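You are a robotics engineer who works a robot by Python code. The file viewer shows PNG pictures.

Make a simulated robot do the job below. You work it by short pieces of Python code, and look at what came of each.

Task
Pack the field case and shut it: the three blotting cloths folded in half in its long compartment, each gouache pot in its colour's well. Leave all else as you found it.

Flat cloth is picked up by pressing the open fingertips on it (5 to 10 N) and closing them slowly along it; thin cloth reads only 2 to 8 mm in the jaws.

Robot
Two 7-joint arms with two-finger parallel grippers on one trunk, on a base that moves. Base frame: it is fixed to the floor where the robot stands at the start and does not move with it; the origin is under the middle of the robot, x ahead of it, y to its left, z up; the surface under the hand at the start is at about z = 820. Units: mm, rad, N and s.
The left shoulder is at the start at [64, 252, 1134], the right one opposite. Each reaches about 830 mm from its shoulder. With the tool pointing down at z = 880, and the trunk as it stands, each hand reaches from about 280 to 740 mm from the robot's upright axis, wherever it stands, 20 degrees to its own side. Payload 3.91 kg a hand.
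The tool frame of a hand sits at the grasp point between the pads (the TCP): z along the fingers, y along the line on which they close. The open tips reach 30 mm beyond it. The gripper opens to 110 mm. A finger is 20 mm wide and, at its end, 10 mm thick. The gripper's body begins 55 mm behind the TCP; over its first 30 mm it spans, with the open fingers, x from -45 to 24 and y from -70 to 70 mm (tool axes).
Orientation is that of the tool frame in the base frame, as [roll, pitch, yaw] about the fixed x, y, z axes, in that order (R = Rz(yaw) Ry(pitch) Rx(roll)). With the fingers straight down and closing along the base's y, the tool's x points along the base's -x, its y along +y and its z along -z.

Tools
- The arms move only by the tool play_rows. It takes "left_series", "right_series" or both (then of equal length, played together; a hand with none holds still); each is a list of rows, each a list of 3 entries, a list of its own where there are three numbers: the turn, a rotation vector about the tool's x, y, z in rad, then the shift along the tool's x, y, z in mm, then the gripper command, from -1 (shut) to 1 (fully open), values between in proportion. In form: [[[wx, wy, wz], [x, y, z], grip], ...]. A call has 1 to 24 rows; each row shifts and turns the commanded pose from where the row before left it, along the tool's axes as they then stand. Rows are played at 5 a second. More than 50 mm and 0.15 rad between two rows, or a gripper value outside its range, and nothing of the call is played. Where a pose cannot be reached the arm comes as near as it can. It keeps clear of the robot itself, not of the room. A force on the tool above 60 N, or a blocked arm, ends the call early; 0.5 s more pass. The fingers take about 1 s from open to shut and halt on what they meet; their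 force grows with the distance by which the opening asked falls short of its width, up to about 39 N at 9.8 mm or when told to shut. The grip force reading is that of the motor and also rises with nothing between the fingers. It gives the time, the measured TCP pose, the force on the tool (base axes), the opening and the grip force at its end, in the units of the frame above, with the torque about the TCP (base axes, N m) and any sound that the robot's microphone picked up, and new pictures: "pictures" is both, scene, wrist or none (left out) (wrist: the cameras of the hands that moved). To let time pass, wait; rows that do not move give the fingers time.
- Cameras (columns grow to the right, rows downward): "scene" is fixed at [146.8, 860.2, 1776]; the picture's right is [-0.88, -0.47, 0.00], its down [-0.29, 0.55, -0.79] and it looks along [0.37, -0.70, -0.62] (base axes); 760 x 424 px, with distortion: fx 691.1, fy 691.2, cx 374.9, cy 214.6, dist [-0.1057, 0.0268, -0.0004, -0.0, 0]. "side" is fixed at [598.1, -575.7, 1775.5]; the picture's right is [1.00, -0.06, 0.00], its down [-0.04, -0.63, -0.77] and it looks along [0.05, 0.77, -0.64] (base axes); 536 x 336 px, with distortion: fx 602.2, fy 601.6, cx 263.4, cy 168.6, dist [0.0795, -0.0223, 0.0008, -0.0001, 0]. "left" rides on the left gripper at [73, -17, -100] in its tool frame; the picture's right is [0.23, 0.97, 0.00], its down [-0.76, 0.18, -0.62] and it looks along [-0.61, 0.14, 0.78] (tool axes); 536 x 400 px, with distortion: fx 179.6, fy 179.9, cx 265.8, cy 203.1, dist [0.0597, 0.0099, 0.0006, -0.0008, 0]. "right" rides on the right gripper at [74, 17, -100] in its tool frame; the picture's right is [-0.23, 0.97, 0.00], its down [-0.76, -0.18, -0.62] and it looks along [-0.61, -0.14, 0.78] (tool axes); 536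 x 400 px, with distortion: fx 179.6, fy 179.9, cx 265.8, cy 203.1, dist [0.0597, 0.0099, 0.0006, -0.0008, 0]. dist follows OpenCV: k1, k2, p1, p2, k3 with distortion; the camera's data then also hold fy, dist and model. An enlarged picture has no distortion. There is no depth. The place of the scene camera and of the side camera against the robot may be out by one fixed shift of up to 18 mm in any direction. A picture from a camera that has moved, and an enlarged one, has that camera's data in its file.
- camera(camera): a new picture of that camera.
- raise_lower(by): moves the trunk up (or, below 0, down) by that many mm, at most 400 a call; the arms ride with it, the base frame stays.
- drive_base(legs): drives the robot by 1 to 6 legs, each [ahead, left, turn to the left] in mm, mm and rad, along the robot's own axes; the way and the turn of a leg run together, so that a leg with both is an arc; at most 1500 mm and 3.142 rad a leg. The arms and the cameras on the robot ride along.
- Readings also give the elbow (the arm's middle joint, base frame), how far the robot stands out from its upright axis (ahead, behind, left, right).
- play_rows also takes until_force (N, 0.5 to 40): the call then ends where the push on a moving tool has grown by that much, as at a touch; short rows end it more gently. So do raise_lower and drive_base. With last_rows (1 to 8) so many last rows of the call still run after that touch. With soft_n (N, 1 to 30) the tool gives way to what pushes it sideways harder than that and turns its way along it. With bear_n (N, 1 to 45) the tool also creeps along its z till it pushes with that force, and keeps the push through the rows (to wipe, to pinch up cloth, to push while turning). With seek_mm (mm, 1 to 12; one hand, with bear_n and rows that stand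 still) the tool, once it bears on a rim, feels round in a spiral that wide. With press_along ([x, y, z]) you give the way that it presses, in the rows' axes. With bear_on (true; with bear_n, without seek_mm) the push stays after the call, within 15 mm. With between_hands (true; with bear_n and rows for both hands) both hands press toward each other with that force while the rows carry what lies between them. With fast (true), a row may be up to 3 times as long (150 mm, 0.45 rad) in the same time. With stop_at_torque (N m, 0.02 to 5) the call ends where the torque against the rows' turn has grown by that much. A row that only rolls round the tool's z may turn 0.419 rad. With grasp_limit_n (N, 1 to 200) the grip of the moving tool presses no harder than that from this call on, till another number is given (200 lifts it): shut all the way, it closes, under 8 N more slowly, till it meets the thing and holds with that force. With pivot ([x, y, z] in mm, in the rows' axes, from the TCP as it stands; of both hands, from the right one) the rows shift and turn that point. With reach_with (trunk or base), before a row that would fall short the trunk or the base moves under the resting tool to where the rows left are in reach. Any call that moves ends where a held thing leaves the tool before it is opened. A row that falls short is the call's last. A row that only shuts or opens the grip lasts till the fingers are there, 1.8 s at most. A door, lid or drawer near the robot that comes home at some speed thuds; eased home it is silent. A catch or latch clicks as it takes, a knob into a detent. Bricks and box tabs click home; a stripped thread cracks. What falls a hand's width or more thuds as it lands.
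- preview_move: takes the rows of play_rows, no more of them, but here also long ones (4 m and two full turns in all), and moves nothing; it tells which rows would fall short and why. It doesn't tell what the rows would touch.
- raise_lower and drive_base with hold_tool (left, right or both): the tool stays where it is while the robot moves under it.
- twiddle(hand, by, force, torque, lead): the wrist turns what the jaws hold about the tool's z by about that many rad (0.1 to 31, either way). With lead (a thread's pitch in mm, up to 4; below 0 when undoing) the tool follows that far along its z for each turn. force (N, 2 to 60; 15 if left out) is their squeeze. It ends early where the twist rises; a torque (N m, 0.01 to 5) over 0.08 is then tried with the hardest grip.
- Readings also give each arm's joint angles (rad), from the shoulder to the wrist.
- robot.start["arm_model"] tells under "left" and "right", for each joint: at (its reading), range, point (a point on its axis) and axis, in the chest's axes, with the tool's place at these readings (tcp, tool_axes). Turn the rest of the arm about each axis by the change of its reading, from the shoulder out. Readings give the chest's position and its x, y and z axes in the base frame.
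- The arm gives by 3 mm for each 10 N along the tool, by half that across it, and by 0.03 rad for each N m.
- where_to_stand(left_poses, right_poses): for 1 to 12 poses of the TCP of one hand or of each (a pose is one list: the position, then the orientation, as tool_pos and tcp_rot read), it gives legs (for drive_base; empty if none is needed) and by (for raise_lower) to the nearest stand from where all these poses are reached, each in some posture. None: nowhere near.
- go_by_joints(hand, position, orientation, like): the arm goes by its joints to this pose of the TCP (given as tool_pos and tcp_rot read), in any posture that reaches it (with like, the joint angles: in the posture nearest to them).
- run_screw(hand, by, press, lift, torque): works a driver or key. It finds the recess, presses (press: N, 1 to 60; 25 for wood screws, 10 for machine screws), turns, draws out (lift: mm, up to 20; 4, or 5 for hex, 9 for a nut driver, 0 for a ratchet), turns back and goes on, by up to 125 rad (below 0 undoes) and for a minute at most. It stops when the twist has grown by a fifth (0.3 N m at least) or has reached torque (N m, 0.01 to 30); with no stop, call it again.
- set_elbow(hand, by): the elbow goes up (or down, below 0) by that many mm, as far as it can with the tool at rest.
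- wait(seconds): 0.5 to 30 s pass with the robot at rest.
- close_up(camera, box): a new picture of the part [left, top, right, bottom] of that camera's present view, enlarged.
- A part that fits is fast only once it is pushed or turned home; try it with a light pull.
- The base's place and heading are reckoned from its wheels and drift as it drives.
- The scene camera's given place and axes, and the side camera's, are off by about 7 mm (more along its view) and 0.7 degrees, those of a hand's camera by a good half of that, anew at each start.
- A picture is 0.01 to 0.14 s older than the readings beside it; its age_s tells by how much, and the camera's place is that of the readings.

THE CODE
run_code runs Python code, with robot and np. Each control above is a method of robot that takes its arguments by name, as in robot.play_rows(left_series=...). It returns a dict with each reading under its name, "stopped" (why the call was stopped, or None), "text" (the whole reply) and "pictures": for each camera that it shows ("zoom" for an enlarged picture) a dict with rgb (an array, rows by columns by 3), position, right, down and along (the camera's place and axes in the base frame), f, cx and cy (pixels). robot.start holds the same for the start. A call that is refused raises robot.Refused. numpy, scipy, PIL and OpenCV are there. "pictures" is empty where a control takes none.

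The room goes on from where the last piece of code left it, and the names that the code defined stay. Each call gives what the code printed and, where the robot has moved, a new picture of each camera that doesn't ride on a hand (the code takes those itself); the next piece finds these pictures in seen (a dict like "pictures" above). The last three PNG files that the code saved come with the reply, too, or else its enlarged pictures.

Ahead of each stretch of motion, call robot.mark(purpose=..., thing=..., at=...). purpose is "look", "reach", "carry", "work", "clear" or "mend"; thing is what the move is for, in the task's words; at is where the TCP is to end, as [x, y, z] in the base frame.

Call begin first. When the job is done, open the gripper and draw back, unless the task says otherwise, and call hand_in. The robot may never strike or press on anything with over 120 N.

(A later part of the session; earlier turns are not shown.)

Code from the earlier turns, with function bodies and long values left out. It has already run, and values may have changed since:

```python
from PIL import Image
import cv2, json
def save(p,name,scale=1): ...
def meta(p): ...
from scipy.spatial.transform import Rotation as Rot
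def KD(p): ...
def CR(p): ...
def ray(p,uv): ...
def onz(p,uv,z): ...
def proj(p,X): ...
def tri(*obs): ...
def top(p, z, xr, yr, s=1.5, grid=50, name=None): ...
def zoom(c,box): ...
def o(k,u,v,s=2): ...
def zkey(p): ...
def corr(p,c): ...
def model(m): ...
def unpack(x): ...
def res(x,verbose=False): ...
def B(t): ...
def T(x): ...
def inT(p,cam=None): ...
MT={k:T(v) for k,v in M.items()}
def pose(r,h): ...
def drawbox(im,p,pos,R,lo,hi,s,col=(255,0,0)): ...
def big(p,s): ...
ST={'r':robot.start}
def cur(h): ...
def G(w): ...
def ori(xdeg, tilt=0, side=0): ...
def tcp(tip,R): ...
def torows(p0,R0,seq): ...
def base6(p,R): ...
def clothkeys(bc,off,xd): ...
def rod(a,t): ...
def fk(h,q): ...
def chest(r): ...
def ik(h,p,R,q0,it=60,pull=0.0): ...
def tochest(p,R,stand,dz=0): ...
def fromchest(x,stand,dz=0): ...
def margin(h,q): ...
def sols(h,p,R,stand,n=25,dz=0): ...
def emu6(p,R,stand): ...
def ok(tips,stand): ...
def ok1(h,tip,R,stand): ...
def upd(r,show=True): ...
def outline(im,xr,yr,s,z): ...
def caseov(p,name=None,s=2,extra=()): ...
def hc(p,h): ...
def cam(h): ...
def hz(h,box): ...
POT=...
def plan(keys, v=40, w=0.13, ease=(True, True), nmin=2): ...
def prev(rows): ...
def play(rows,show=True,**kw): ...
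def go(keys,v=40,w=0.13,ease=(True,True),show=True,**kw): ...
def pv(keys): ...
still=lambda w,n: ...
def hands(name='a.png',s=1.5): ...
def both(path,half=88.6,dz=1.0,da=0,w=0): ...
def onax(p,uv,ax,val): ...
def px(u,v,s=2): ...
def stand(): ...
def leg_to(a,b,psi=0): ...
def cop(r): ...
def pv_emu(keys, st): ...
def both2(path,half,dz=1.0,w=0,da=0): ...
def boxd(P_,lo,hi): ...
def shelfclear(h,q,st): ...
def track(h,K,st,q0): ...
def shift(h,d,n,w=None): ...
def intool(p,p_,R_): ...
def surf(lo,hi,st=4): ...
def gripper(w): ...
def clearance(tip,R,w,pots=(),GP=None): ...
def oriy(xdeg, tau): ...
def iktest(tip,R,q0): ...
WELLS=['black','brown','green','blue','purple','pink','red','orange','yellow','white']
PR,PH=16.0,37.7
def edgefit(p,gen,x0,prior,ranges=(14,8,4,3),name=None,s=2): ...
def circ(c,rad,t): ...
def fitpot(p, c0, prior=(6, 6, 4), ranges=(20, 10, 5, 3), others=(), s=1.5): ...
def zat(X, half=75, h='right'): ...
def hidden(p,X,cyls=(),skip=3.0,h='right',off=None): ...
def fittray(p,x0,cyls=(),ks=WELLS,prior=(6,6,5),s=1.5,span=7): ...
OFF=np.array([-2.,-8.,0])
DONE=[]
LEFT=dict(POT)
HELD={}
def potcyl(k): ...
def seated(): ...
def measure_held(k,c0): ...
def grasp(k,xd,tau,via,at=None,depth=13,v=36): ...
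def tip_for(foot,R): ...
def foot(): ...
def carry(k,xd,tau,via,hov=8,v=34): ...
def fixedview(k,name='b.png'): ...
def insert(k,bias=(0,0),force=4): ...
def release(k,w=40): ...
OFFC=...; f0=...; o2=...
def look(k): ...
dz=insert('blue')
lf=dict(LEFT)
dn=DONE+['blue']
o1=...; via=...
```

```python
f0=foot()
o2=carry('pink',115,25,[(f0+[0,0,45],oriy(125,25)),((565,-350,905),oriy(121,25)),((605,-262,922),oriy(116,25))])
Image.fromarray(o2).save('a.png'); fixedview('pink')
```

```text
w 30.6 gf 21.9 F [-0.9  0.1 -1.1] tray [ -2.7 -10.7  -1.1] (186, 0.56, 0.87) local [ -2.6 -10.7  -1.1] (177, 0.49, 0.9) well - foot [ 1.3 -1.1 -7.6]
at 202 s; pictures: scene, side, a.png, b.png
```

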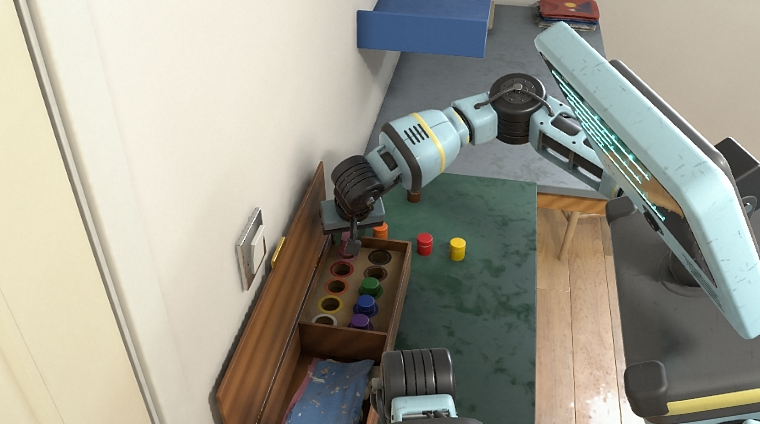

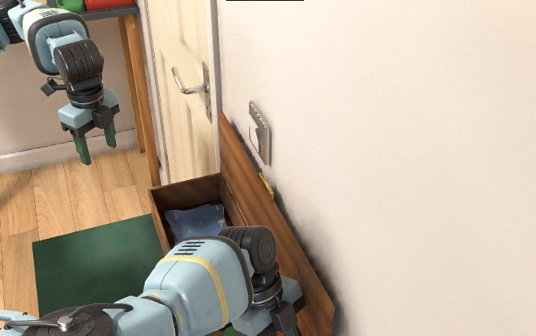

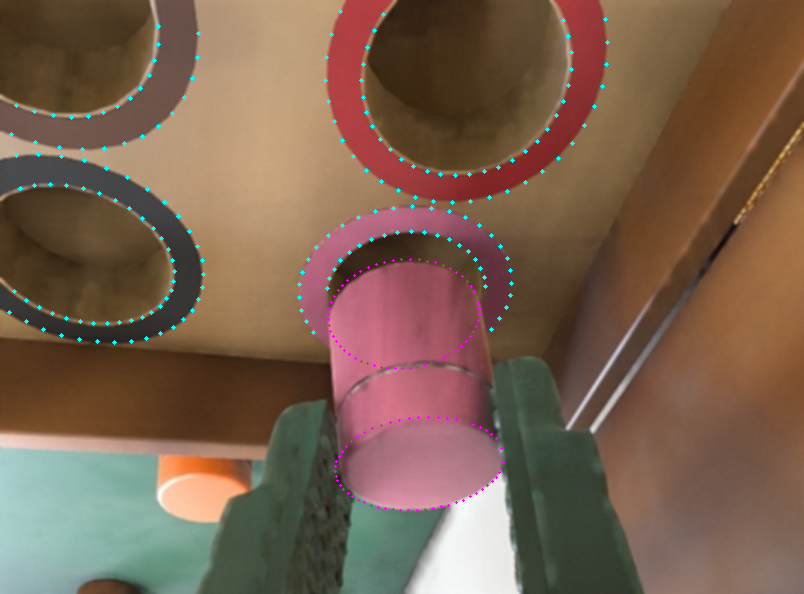

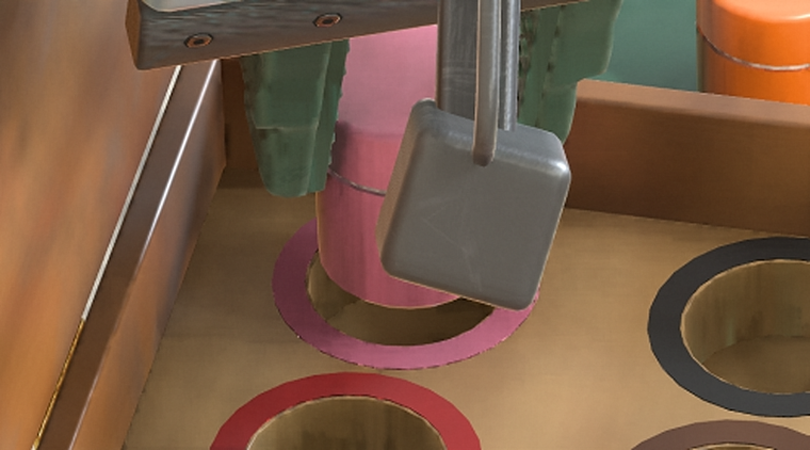

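```python
dz=insert('pink'); fixedview('pink'); save(zat(MT['pink']+OFFC,95),'a.png',1.5)
```

```text
foot - well [ -0.1  -0.1 -17. ] F [-1.1 -0.1  2.7] M [-0.13 -0.18  0.01] w 30.6
at 204 s; pictures: scene, side, b.png, a.png
```

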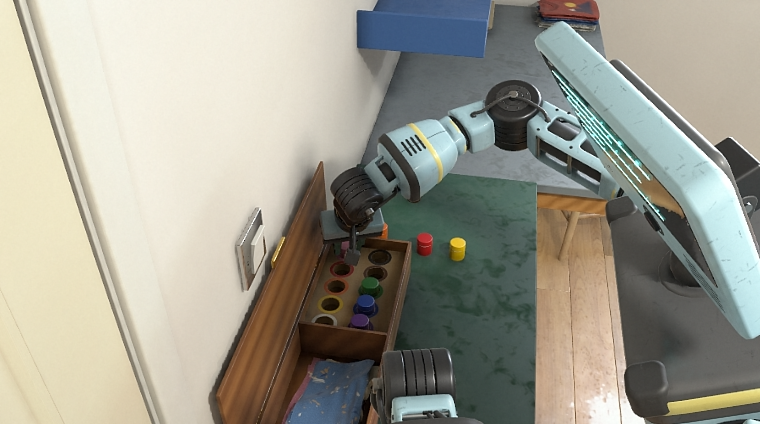

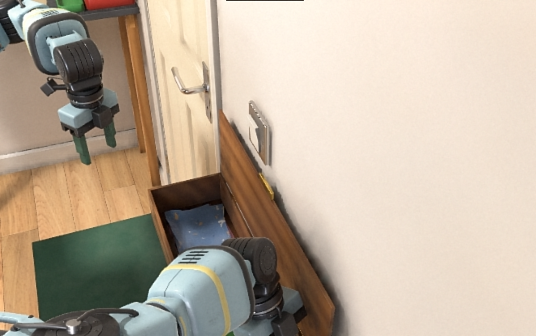

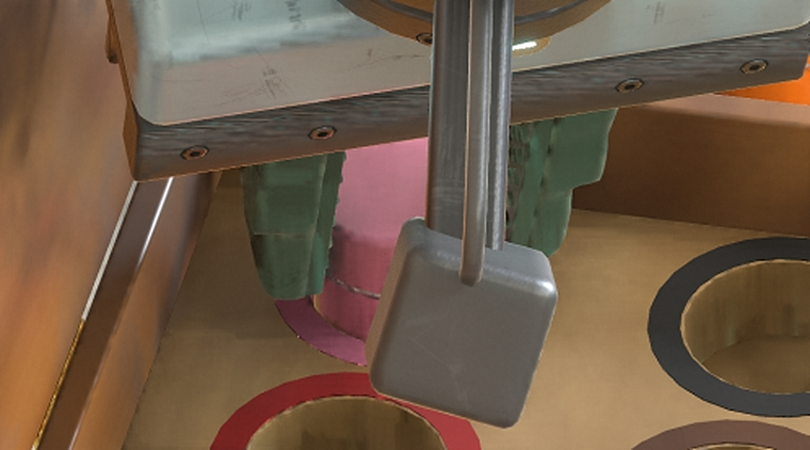

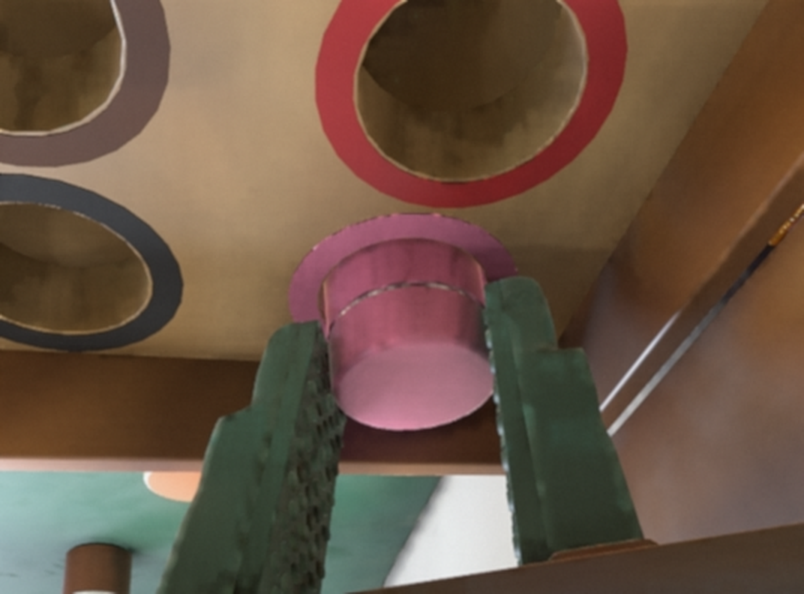

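```python
OFFC=np.array([-2.8,-10.6,-1.1])
via=release('pink',37)
o1=grasp('red',130,25,via+[((560,-280,935),oriy(123,25),48)])
f0=foot()
o2=carry('red',135,25,[(f0+[0,0,50],oriy(130,25)),((505,-295,908),oriy(131,25)),((590,-215,922),oriy(134,25))])
Image.fromarray(np.hstack([o1,o2])).save('a.png')
```

```text
t 207.2 stopped None base [-28.2, 137.8, 0.29] chest [13.6, 153.5, 1147.8]
  left tip [429.1 329.5 988.6] z [ 0.003  0.002 -1.   ] xdeg 125.1 w 61.0 gf 0.0 F [ 0.1 -0.   0.5] q [ 2.23  0.82 -1.58  2.12  1.76 -1.62  0.35]
  right tip [ 489.2 -326.1  842.4] z [ 0.275 -0.323 -0.906] xdeg 130.1 w 30.6 gf 22.0 F [-1.3 -0.8  0.1] q [ 2.26  1.28 -2.15  2.   -2.13  1.26 -1.4 ]
  > right joints allow a turn about the tool's z of: [4.363, -1.571]
pot foot [ 490.  -328.5  816.1] (65, 0.24, 1.0) in tool [ 9.  -0.9 54.8]
w 30.6 gf 21.7 F [-1.4 -0.5 -1.1] tray [ -2.1 -10.4  -1.4] (222, 0.71, 0.89) local [ -2.1 -10.3  -1.4] (217, 0.55, 0.97) well - foot [ 0.3 -0.3 -7. ]
at 210 s; pictures: scene, side, a.png
```

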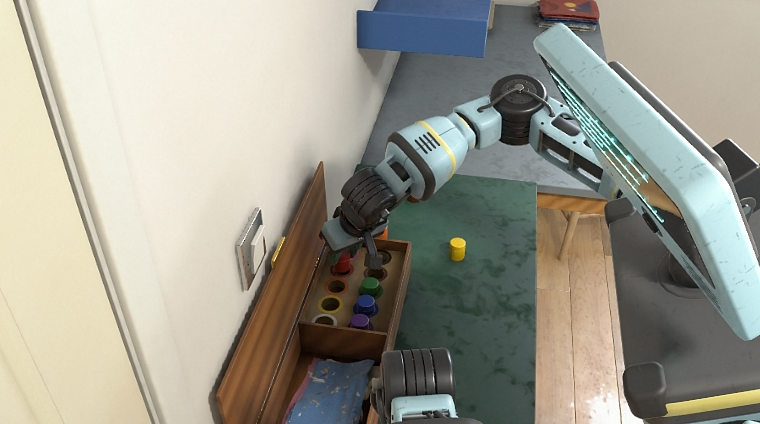

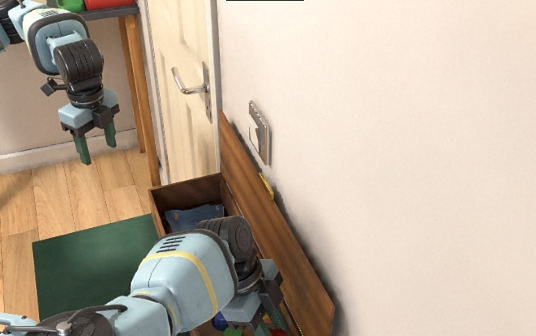

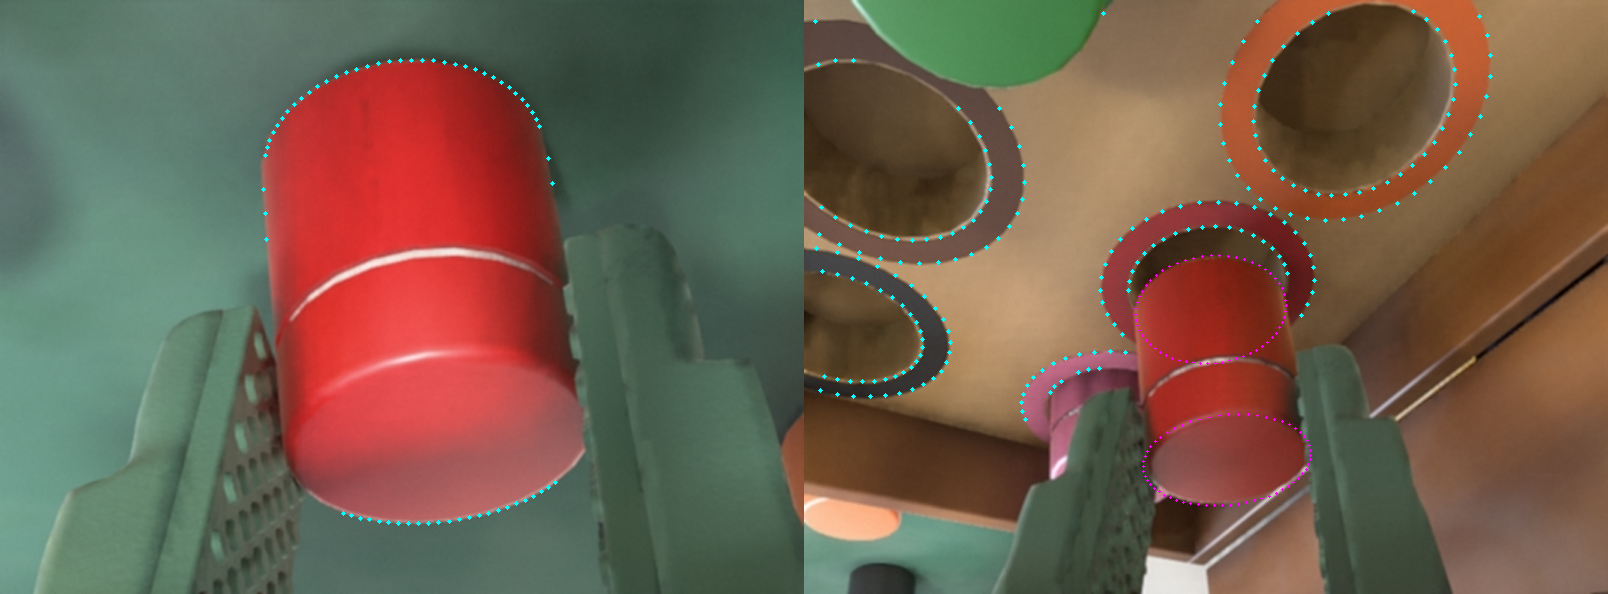

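```python
dz=insert('red')
if dz<-14:
    OFFC=np.array([-2.2,-10.4,-1.3])
    others=[(*v,856.4) for j,v in LEFT.items() if j!='orange']
    print([(x,clearance((*POT['orange'],843),oriy(x,25),48,others)) for x in(140,150,160)])
    via=release('red',38)
    o1=grasp('orange',150,25,via+[((600,-290,938),oriy(146,25),48)])
    f0=foot()
    o2=carry('orange',135,25,[(f0+[0,0,55],oriy(150,25)),((595,-305,912),oriy(146,25)),((615,-190,922),oriy(137,25))])
    Image.fromarray(np.hstack([o1,o2])).save('a.png')
```

```text
STOPPED stopped in row 9 (right hand): the force on the tool changed by as much as was asked; the commanded pose now lies on the row's line, as far along as the tool got
foot - well [  0.2   0.2 -16.6] F [-0.8 -0.2 -0.2] M [-0.   -0.11  0.03] w 30.6
[(140, (np.float64(10.4), 0)), (150, (np.float64(17.6), 0)), (160, (np.float64(20.4), 6))]
t 216.0 stopped None base [-28.2, 137.8, 0.29] chest [14.1, 153.7, 1146.3]
  left tip [429.3 329.6 988.6] z [ 0.003  0.002 -1.   ] xdeg 125.2 w 61.0 gf 0.0 F [0.3 0.  0.4] q [ 2.24  0.82 -1.57  2.12  1.76 -1.62  0.35]
  right tip [ 587.  -347.   841.7] z [ 0.365 -0.213 -0.906] xdeg 149.9 w 30.8 gf 24.2 F [-0.1 -0.4 -0.2] q [ 2.2   1.14 -2.07  1.63 -1.96  1.   -1.96]
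  > right joints allow a turn about the tool's z of: [5.061, -1.047]
pot foot [ 588.  -348.8  815.2] (66, 0.24, 1.0) in tool [ 9.6 -1.  54.8]
w 30.8 gf 24.0 F [-0.5 -0.3 -1. ] tray [-1.8 -9.9 -0.9] (240, 0.67, 0.92) local [-1.7 -9.8 -0.9] (218, 0.52, 0.98) well - foot [ 0.6  0.7 -7.2]
at 219 s; pictures: scene, side, a.png
```

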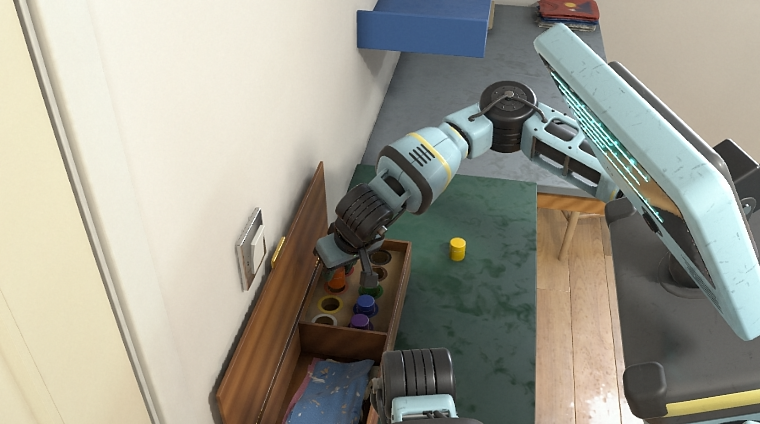

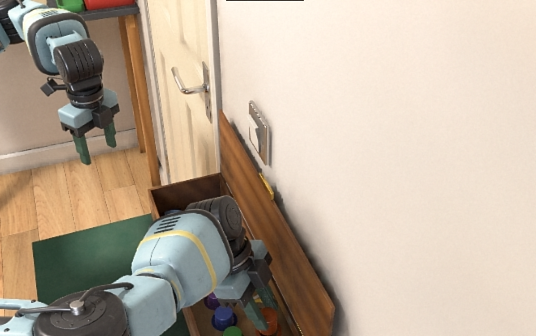

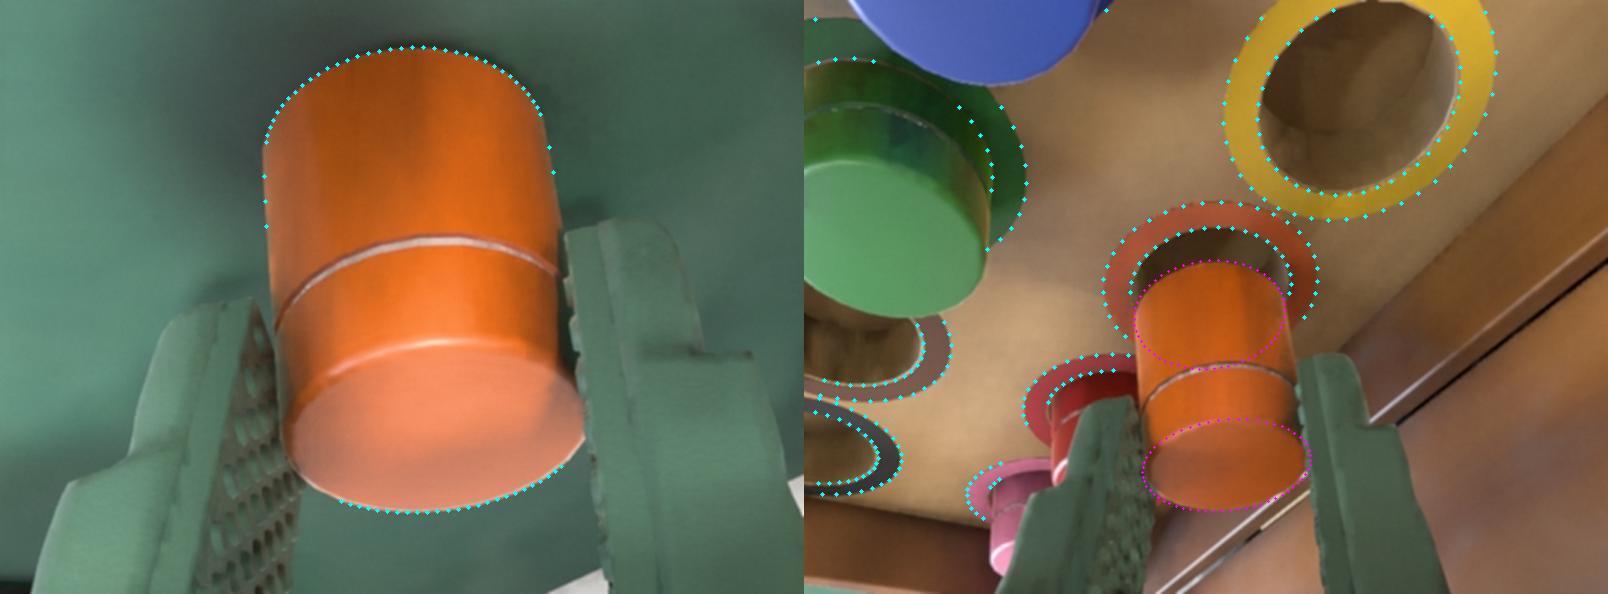

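```python
dz=insert('orange')
if dz<-14:
    OFFC=np.array([-1.8,-9.7,-1.0])
    via=release('orange',38)
    o1=grasp('yellow',130,25,via+[((540,-225,936),oriy(133,25),48),((450,-302,915),oriy(130,25),48)])
    f0=foot()
    o2=carry('yellow',135,25,[(f0+[0,0,45],oriy(130,25)),((475,-255,908),oriy(131,25)),((585,-130,922),oriy(134,25))])
    Image.fromarray(np.hstack([o1,o2])).save('a.png')
```

```text
STOPPED stopped in row 9 (right hand): the force on the tool changed by as much as was asked; the commanded pose now lies on the row's line, as far along as the tool got
foot - well [ -0.3  -0.1 -17. ] F [-0.6 -0.3 -0.5] M [-0.06 -0.14  0.01] w 30.8
t 226.0 stopped None base [-28.2, 137.8, 0.29] chest [13.8, 153.5, 1147.0]
  left tip [429.3 329.6 988.6] z [ 0.003  0.002 -1.   ] xdeg 125.2 w 61.0 gf 0.0 F [ 0.4 -0.   0.3] q [ 2.24  0.82 -1.57  2.12  1.76 -1.62  0.35]
  right tip [ 419.2 -322.9  840.5] z [ 0.274 -0.32  -0.907] xdeg 130.3 w 30.8 gf 24.4 F [-0.7 -0.5 -0.5] q [ 2.22  1.48 -2.1   2.24 -2.23  1.34 -1.38]
  > right joints allow a turn about the tool's z of: [4.363, -1.571]
pot foot [ 419.9 -325.4  816.4] (63, 0.25, 1.0) in tool [ 8.  -1.1 52.9]
w 30.8 gf 24.2 F [-1.  -0.2 -0.9] tray [-1.9 -9.4 -0.6] (245, 0.52, 0.93) local [-1.9 -9.3 -0.6] (214, 0.52, 0.96) well - foot [-1.6  1.  -8.3]
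at 229 s; pictures: scene, side, a.png
```

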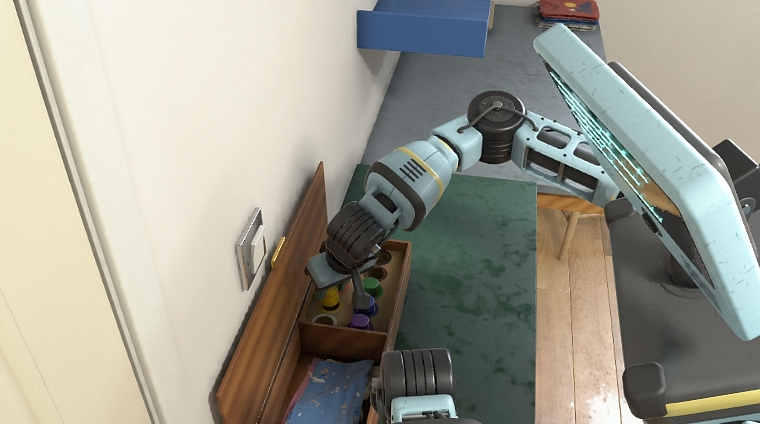

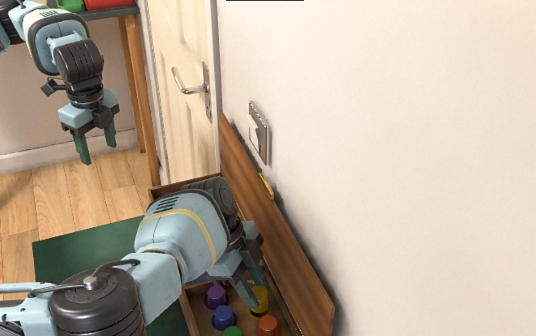

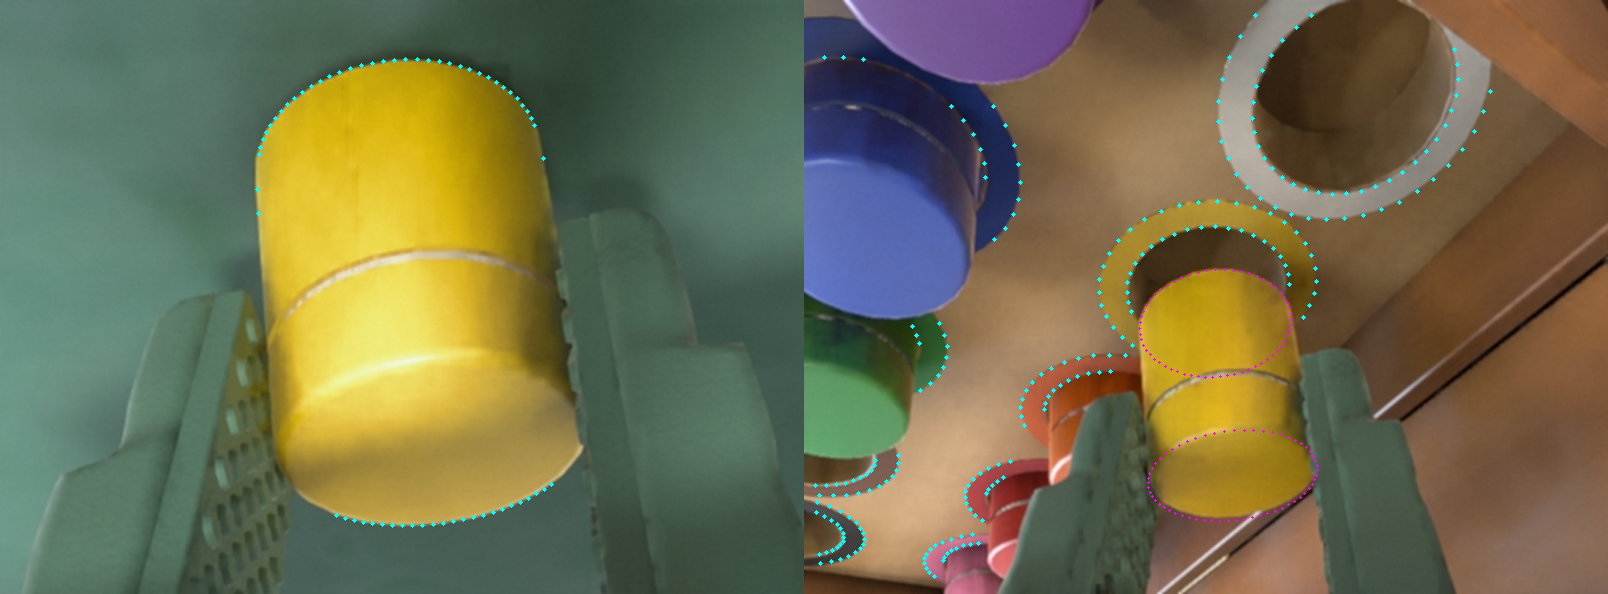

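```python
dz=insert('yellow')
if dz<-14:
    OFFC=np.array([-2.8,-10.5,-1.3])
    via=release('yellow',38)
    o1=grasp('black',125,20,via+[((605,-260,940),oriy(130,23),48),((612,-420,918),oriy(125,20),48)],depth=12)
    f0=foot()
    o2=carry('black',98,20,[(f0+[0,0,45],oriy(125,20)),((598,-375,905),oriy(115,20)),((572,-272,921),oriy(101,20))])
    Image.fromarray(np.hstack([o1,o2])).save('a.png')
```

```text
foot - well [  0.1  -0.7 -17.6] F [-1.4 -0.1  2.1] M [-0.09 -0.21  0.  ] w 30.8
t 236.3 stopped None base [-28.2, 137.8, 0.29] chest [14.1, 153.6, 1146.5]
  left tip [429.3 329.6 988.6] z [ 0.003  0.002 -1.   ] xdeg 125.2 w 61.0 gf 0.1 F [0.  0.1 0.2] q [ 2.23  0.82 -1.57  2.12  1.76 -1.63  0.35]
  right tip [ 619.4 -470.9  842.9] z [ 0.2   -0.28  -0.939] xdeg 125.2 w 30.4 gf 22.5 F [-0.6  0.1 -0.1] q [ 2.05  0.99 -1.93  1.   -1.68  1.09 -2.09]
  > right joints allow a turn about the tool's z of: [5.061, -0.873]
pot foot [ 622.1 -476.4  814.2] (64, 0.38, 0.8) in tool [ 4.2 -1.  59.1]
w 30.4 gf 21.9 F [-0.3 -0.1 -0.8] tray [ -3.8 -10.7  -1. ] (156, 0.48, 0.89) local [ -3.8 -10.7  -1. ] (179, 0.53, 0.88) well - foot [-1.7 -0.5 -8.7]
at 239 s; pictures: scene, side, a.png
```

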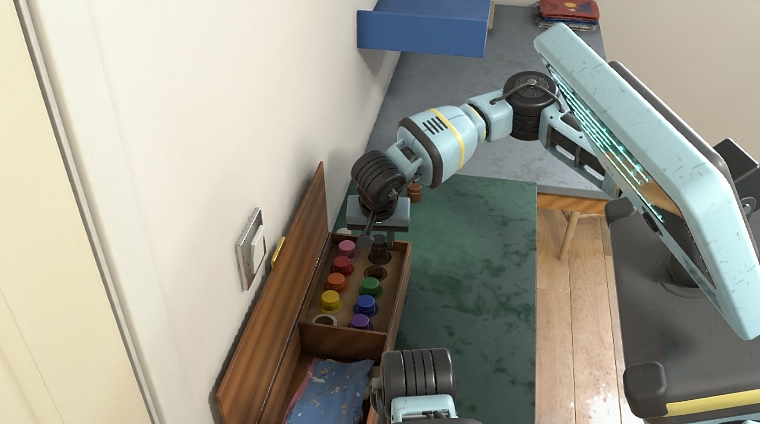

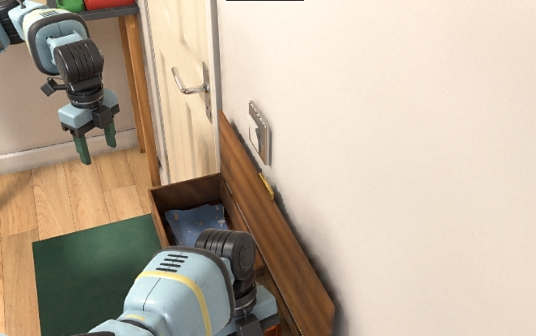

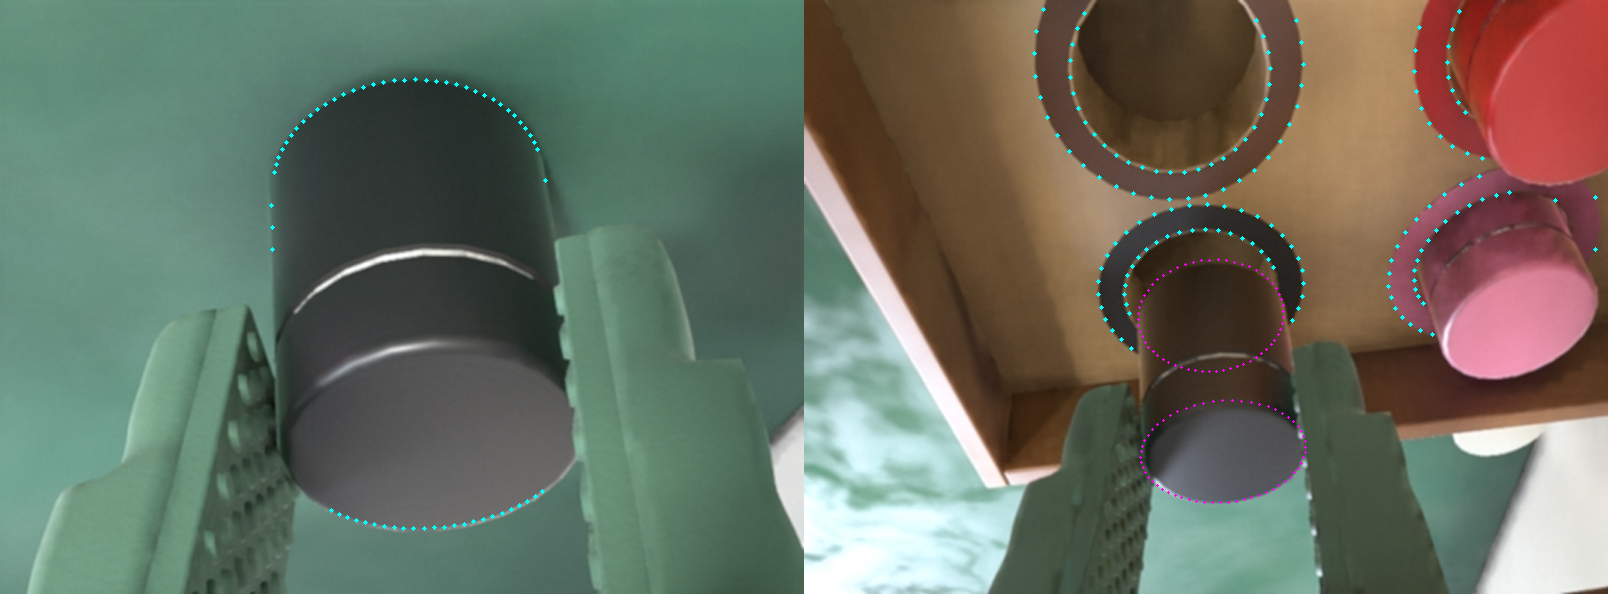

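```python
HELD['t']=HELD['t']+np.array([0.5,0.1,-1.1])
dz=insert('black')
if dz<-14:
    OFFC=np.array([-3.7,-10.4,-1.1])
    via=release('black',39)
    o1=grasp('brown',115,20,via+[((553,-340,935),oriy(106,20),48),((538,-465,912),oriy(114,20),48)],at=(536,-504))
    f0=foot()
    o2=carry('brown',98,20,[(f0+[0,0,45],oriy(115,20)),((548,-385,905),oriy(108,20)),((560,-240,921),oriy(100,20))])
    Image.fromarray(np.hstack([o1,o2])).save('a.png')
```

```text
STOPPED stopped in row 10 (right hand): the force on the tool changed by as much as was asked; the commanded pose now lies on the row's line, as far along as the tool got
foot - well [  0.4   0.  -16.8] F [-0.7  0.1 -0.2] M [-0.04 -0.1   0.01] w 30.4
t 246.1 stopped None base [-28.2, 137.8, 0.29] chest [13.5, 153.5, 1147.8]
  left tip [429.2 329.5 988.6] z [ 0.003  0.002 -1.   ] xdeg 125.1 w 61.0 gf 0.0 F [0.2 0.2 0.6] q [ 2.23  0.82 -1.57  2.12  1.76 -1.62  0.35]
  right tip [ 535.6 -504.1  842.5] z [ 0.141 -0.31  -0.94 ] xdeg 115.1 w 30.6 gf 20.4 F [-0.9 -0.3 -0.2] q [ 2.12  1.23 -1.97  1.29 -1.8   1.15 -1.86]
  > right joints allow a turn about the tool's z of: [4.887, -1.047]
pot foot [ 537.4 -509.6  814.7] (64, 0.38, 0.89) in tool [ 4.1 -0.6 58. ]
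w 30.4 gf 19.1 F [-0.8 -0.2 -1.1] tray [ -3.5 -10.3  -0.9] (99, 0.45, 0.93) local [ -3.5 -10.4  -0.9] (97, 0.48, 0.96) well - foot [-0.   0.2 -6.7]
at 250 s; pictures: scene, side, a.png
```

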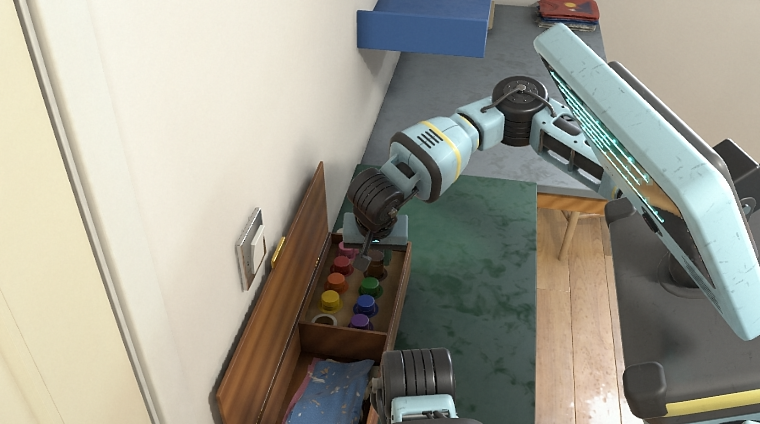

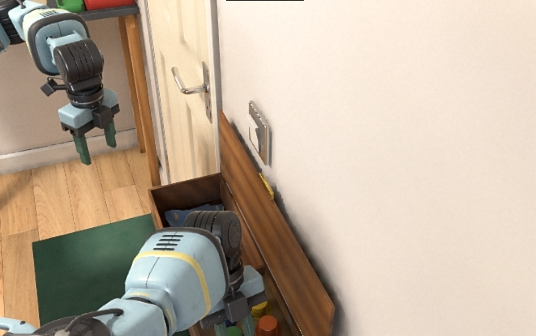

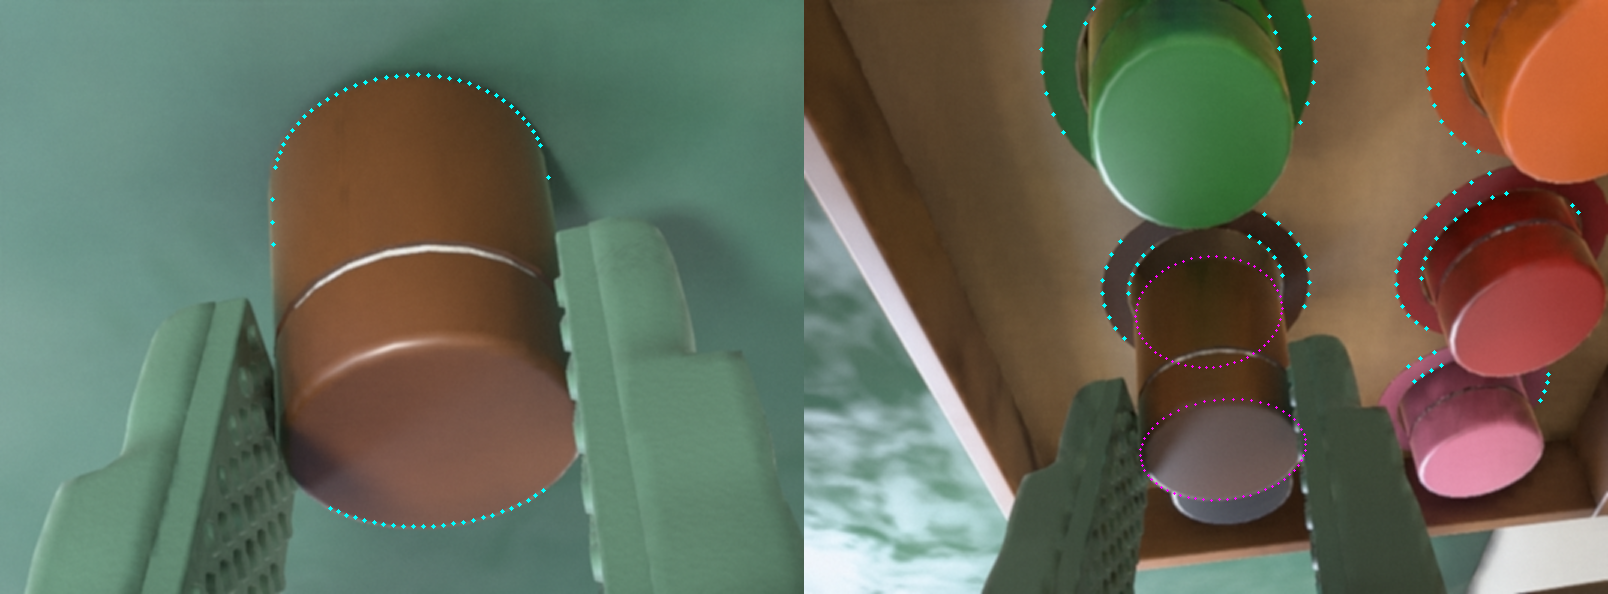

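```python
HELD['t']=HELD['t']+np.array([0.25,0.05,-0.55])
dz=insert('brown')
others=[(*MT[d][:2],893.6) for d in DONE+['brown']]
for tau in(-28,-30,-33):
    print(tau,[(x,float(clearance((*POT['white'],844),oriy(x,tau),44,others)[0])) for x in(-10,0,5,10,15,20,25)],[(x,float(clearance((*MT['white'][:2],883),oriy(x,tau),37,others)[0])) for x in(60,64,68,72)])
zw_=inT(zoom('scene',[325,215,365,245]),'scene'); save(zw_,'a.png',1)
def pathclear(rows,pots=(),h='right'):
    p_,R_=cur(h); o=[]
    for x in rows[h]:
        p_=p_+R_@np.array(x[1]); R_=R_@Rot.from_rotvec(x[0]).as_matrix(); c=clearance(p_+30*R_[:,2]-OFF,R_,max((x[2]+1)*55,31),pots); o.append((float(c[0]),c[1]))
    return o
```

```text
STOPPED stopped in row 9 (right hand): the force on the tool changed by as much as was asked; the commanded pose now lies on the row's line, as far along as the tool got
foot - well [  0.2  -0.4 -17.3] F [-0.6  0.2  0.1] M [-0.07 -0.08  0.01] w 30.4
-28 [(-10, 5.4), (0, 5.3), (5, 2.3), (10, -0.5), (15, -3.1), (20, -5.4), (25, -7.3)] [(60, 2.1), (64, 3.6), (68, 4.9), (72, 2.5)]
-30 [(-10, 8.1), (0, 8.7), (5, 7.3), (10, 4.4), (15, 1.8), (20, -0.6), (25, -2.8)] [(60, 2.3), (64, 3.7), (68, 4.6), (72, 3.4)]
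-33 [(-10, 5.5), (0, 5.5), (5, 8.0), (10, 11.9), (15, 9.1), (20, 6.5), (25, 4.1)] [(60, 2.5), (64, 4.0), (68, 4.2), (72, 4.2)]
at 252 s; pictures: scene, side, a.png
```

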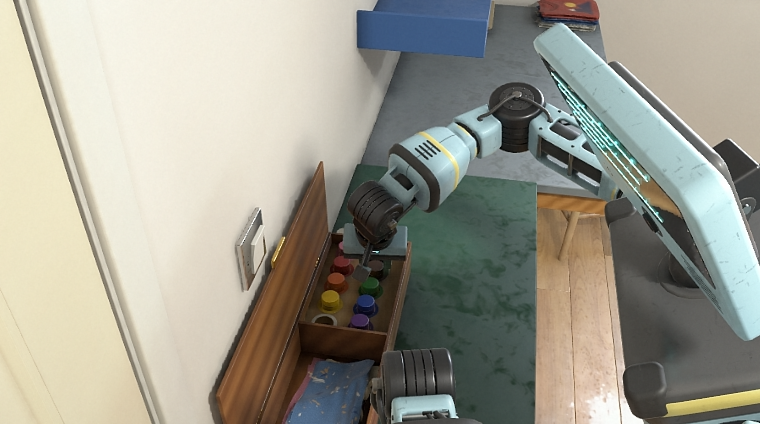

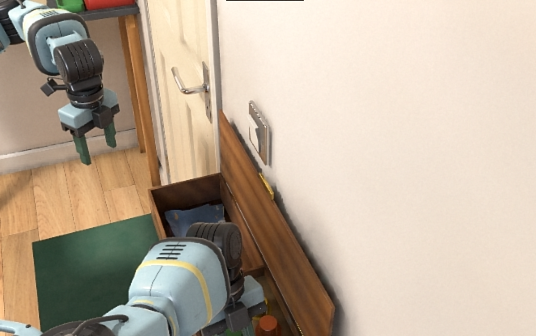

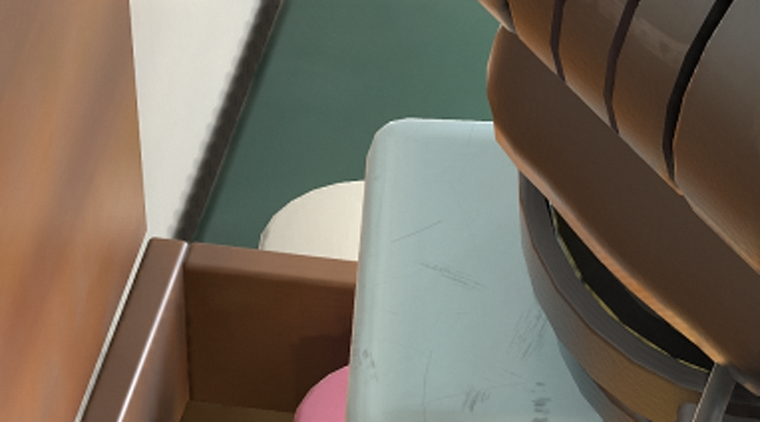

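```python
via=release('brown',39)
R=oriy(10,-33); a,b=np.array(POT['white'])+OFF[:2]
K={'right':via+[((565,-250,950),oriy(62,-6),44),((610,-305,925),oriy(22,-27),44),((a-6,b,880),R,44)]}
rows=plan(K,36); pc=pathclear(rows,[(*MT[d][:2],893.6) for d in DONE]+[(*POT['white'],856.4)]); print(pc,prev(rows))
if min(c[0] for c in pc[2:])>5:
    robot.mark(purpose='reach',thing='white gouache pot',at=B(tcp((a,b,843),R)).tolist())
    r=go(K,v=36)
    c0=np.array([a-1,b-2,815.5]); z=zat(c0+[0,0,19],50); cW,qual,o1=fitpot(z,c0,prior=(6,6,1.5)); print(cW,qual); Image.fromarray(o1).save('a.png')
    save(cam('right'),'b.png',1.5)
```

```text
[(3.5, 17), (23.9, 0), (31.6, 0), (37.7, 0), (43.1, 0), (47.8, 0), (51.9, 0), (52.4, 2), (49.6, 8), (45.2, 8), (50.0, 5), (47.2, 5), (44.7, 2), (41.3, 2), (37.7, 2), (34.0, 2), (30.0, 2), (21.8, 2), (19.1, 2), (17.4, 2)] every row is in reach
t 257.1 stopped None base [-28.2, 137.8, 0.29] chest [13.9, 153.7, 1146.7]
  left tip [429.1 329.7 988.3] z [ 0.003  0.002 -1.   ] xdeg 125.1 w 61.0 gf 0.0 F [0.5 0.  0.6] q [ 2.23  0.82 -1.57  2.12  1.76 -1.63  0.35]
  right tip [ 651.5 -311.6  880. ] z [ 0.533  0.096 -0.841] xdeg 10.1 w 43.3 gf 0.1 F [-0.1 -0.3 -1.4] q [ 2.04  1.13 -1.8   1.46 -1.65  0.78  0.2 ]
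  > right joints allow a turn about the tool's z of: [2.793, -3.142]
[ 653.75658766 -315.09940158  816.52299305] (85, 0.49, 0.93)
at 257 s; pictures: scene, side, a.png, b.png
```

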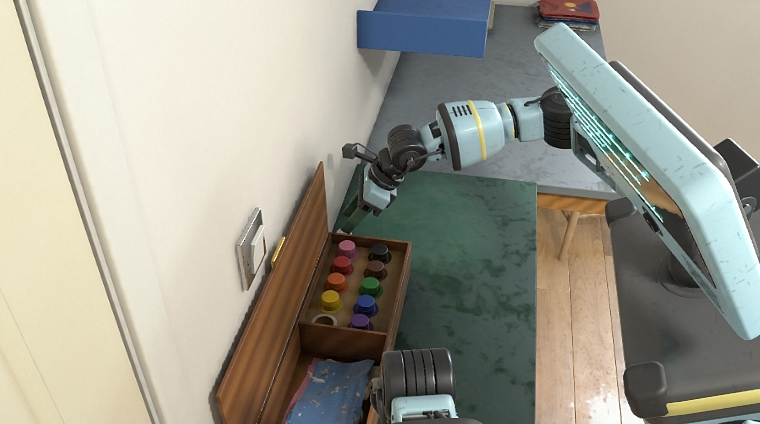

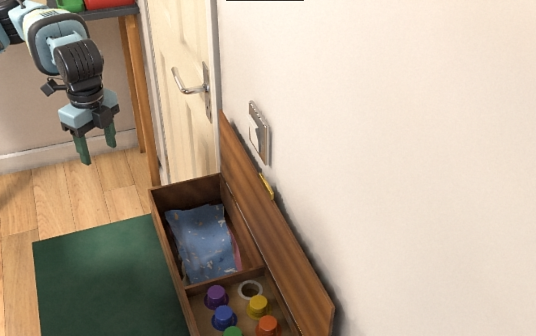

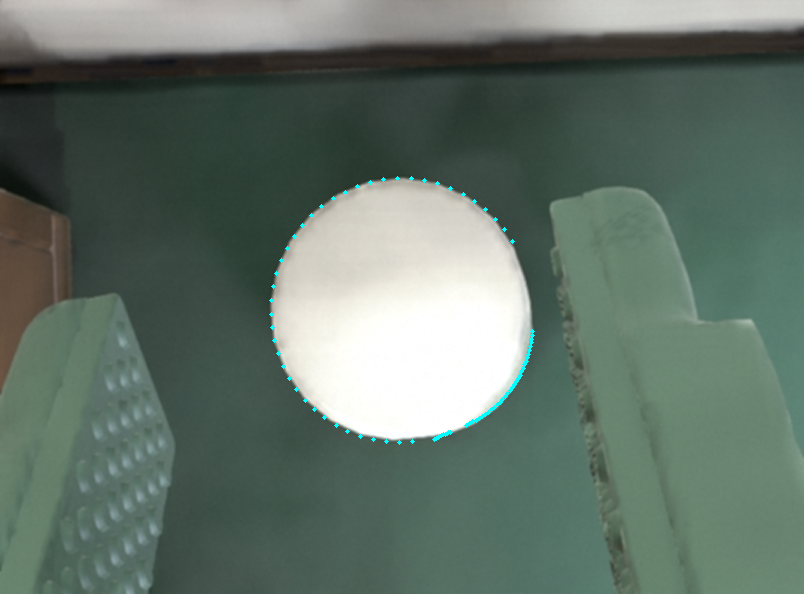

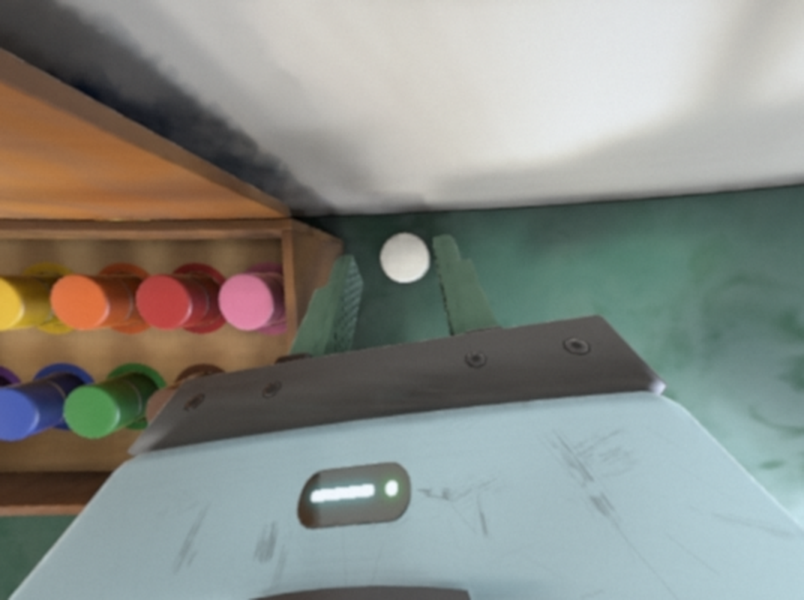

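```python
R=oriy(10,-33)
r=go({'right':[((655,-315,862),R,44),((655,-315.3,843.5),R,44)]},v=16,show=False)
r=play({'right':still(25,1)}); LEFT.pop('white',None)
def fittop(p,c0,prior=(6,6,1.0)):
    tt=np.linspace(0,2*np.pi,90,endpoint=False)
    def gen(c,full):
        X=circ(c+[0,0,PH-.8],PR-.05,tt)
        return (X,circ(c+[0,0,PH-.8],PR-.05,tt+.01),~hidden(p,X,(),skip=.1)) if full else (X,)
    return edgefit(p,gen,c0,prior,(20,10,5,3),s=1.5)
c0=np.array([654,-315,815.5]); z=zat(c0+[0,0,30],50); c,qual,o1=fittop(z,c0); p_,R_=cur('right'); HELD['t']=R_.T@(c-p_); print(c,qual,HELD['t']); Image.fromarray(o1).save('a.png')
f0=foot(); R2=oriy(68,-33); wl=MT['white']+OFFC
viaW=[(f0+[-3,0,50],R),((635,-310,912),oriy(18,-33)),((605,-200,925),oriy(48,-33)),((618,-80,922),oriy(66,-33))]
K={'right':[(tip_for(f_,Q),Q,25) for f_,Q in viaW]+[(tip_for(wl+[0,0,40],R2),R2,25),(tip_for(wl+[0,0,8],R2),R2,25)]}
rows=plan(K,34); print(pathclear(rows,[(*MT[d][:2],893.6) for d in DONE]),prev(rows))
```

```text
t 258.6 stopped None base [-28.2, 137.8, 0.29] chest [13.8, 153.7, 1146.7]
  left tip [429.  329.9 988.6] z [ 0.003  0.002 -1.   ] xdeg 125.2 w 61.0 gf 0.0 F [0.5 0.3 0.6] q [ 2.23  0.82 -1.57  2.12  1.76 -1.63  0.35]
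  right tip [ 654.6 -315.9  843.4] z [ 0.543  0.094 -0.835] xdeg 9.7 w 30.2 gf 19.4 F [-0.2 -0.3 -0.6] q [ 1.96  1.11 -1.81  1.41 -1.67  0.69  0.2 ]
  > right joints allow a turn about the tool's z of: [2.793, -3.142]
[ 655.12506462 -316.74310201  813.18883572] (47, 0.23, 0.96) [-16.26125267   0.91123202  55.41173443]
[(15.4, 5), (16.8, 5), (24.3, 5), (32.5, 5), (39.4, 5), (45.4, 5), (48.9, 5), (48.0, 5), (42.7, 8), (33.6, 8), (25.1, 8), (12.9, 8), (11.7, 8), (11.2, 8)] every row is in reach
at 259 s; pictures: scene, side, a.png
```

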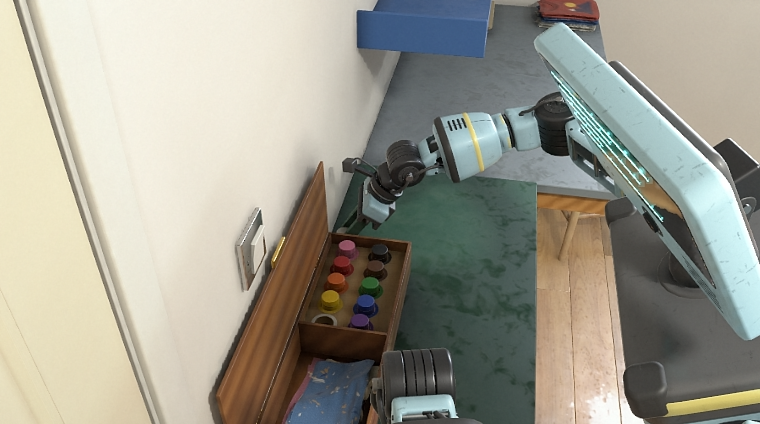

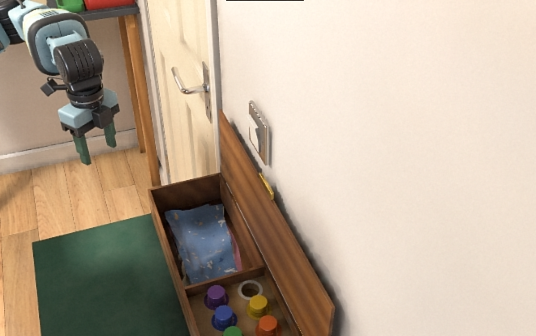

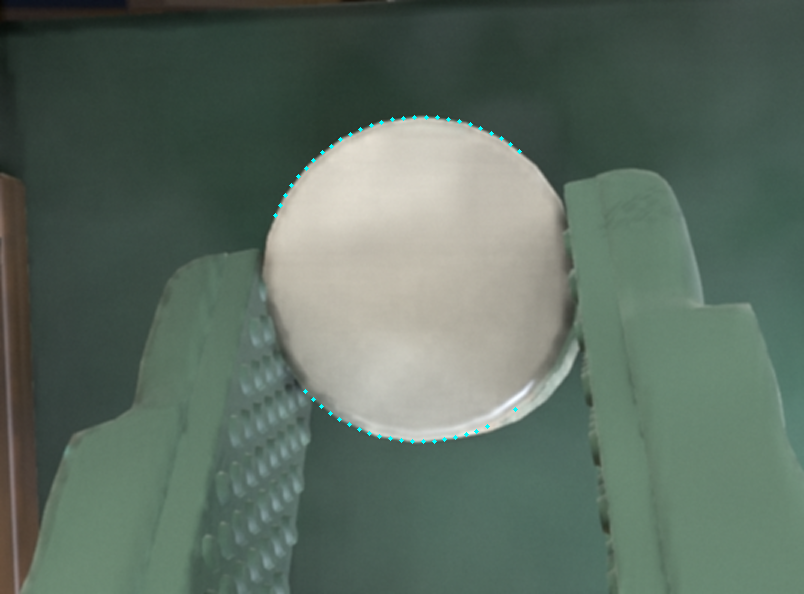

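```python
def fitsil(p,c0,prior=(5,5,.6)):
    tt=np.linspace(0,2*np.pi,120,endpoint=False)
    def pts(c,e=0): return np.vstack([circ(c+[0,0,PH-.8],PR-.1,tt+e),circ(c+[0,0,.5],PR,tt+e)])
    def gen(c,full):
        X=pts(c)
        if not full: return (X,)
        uv=proj(p,X).astype(np.float32); hull=cv2.convexHull(uv); on=np.array([cv2.pointPolygonTest(hull,tuple(map(float,u)),True)<.3 for u in uv])
        return X,pts(c,.01),on&~hidden(p,X,(),skip=.1)
    return edgefit(p,gen,c0,prior,(12,6,3),s=1.5)
c2,qual,o1=fitsil(z,np.array([654.5,-315.5,815.5])); print(c2,qual,R_.T@(c2-p_))
im=big(z,1.5)
for cc,col in((c,(255,0,0)),(c2,(0,0,255))):
    for u in proj(z,circ(cc+[0,0,PH-.8],PR,np.linspace(0,6.28,80))): cv2.circle(im,tuple(np.round((u+.5)*1.5-.5).astype(int)),1,col,-1)
Image.fromarray(np.hstack([o1,im])).save('a.png'); print(z['position'],z['along'])
```

```text
[ 655.07210887 -316.85185176  813.77601205] (69, 0.31, 0.87) [-15.99692432   1.00923942  54.88264849]
[ 645.632244   -336.92462417  994.92450885] [-0.1051516   0.12158613 -0.98692597]
at 259 s; pictures: a.png
```

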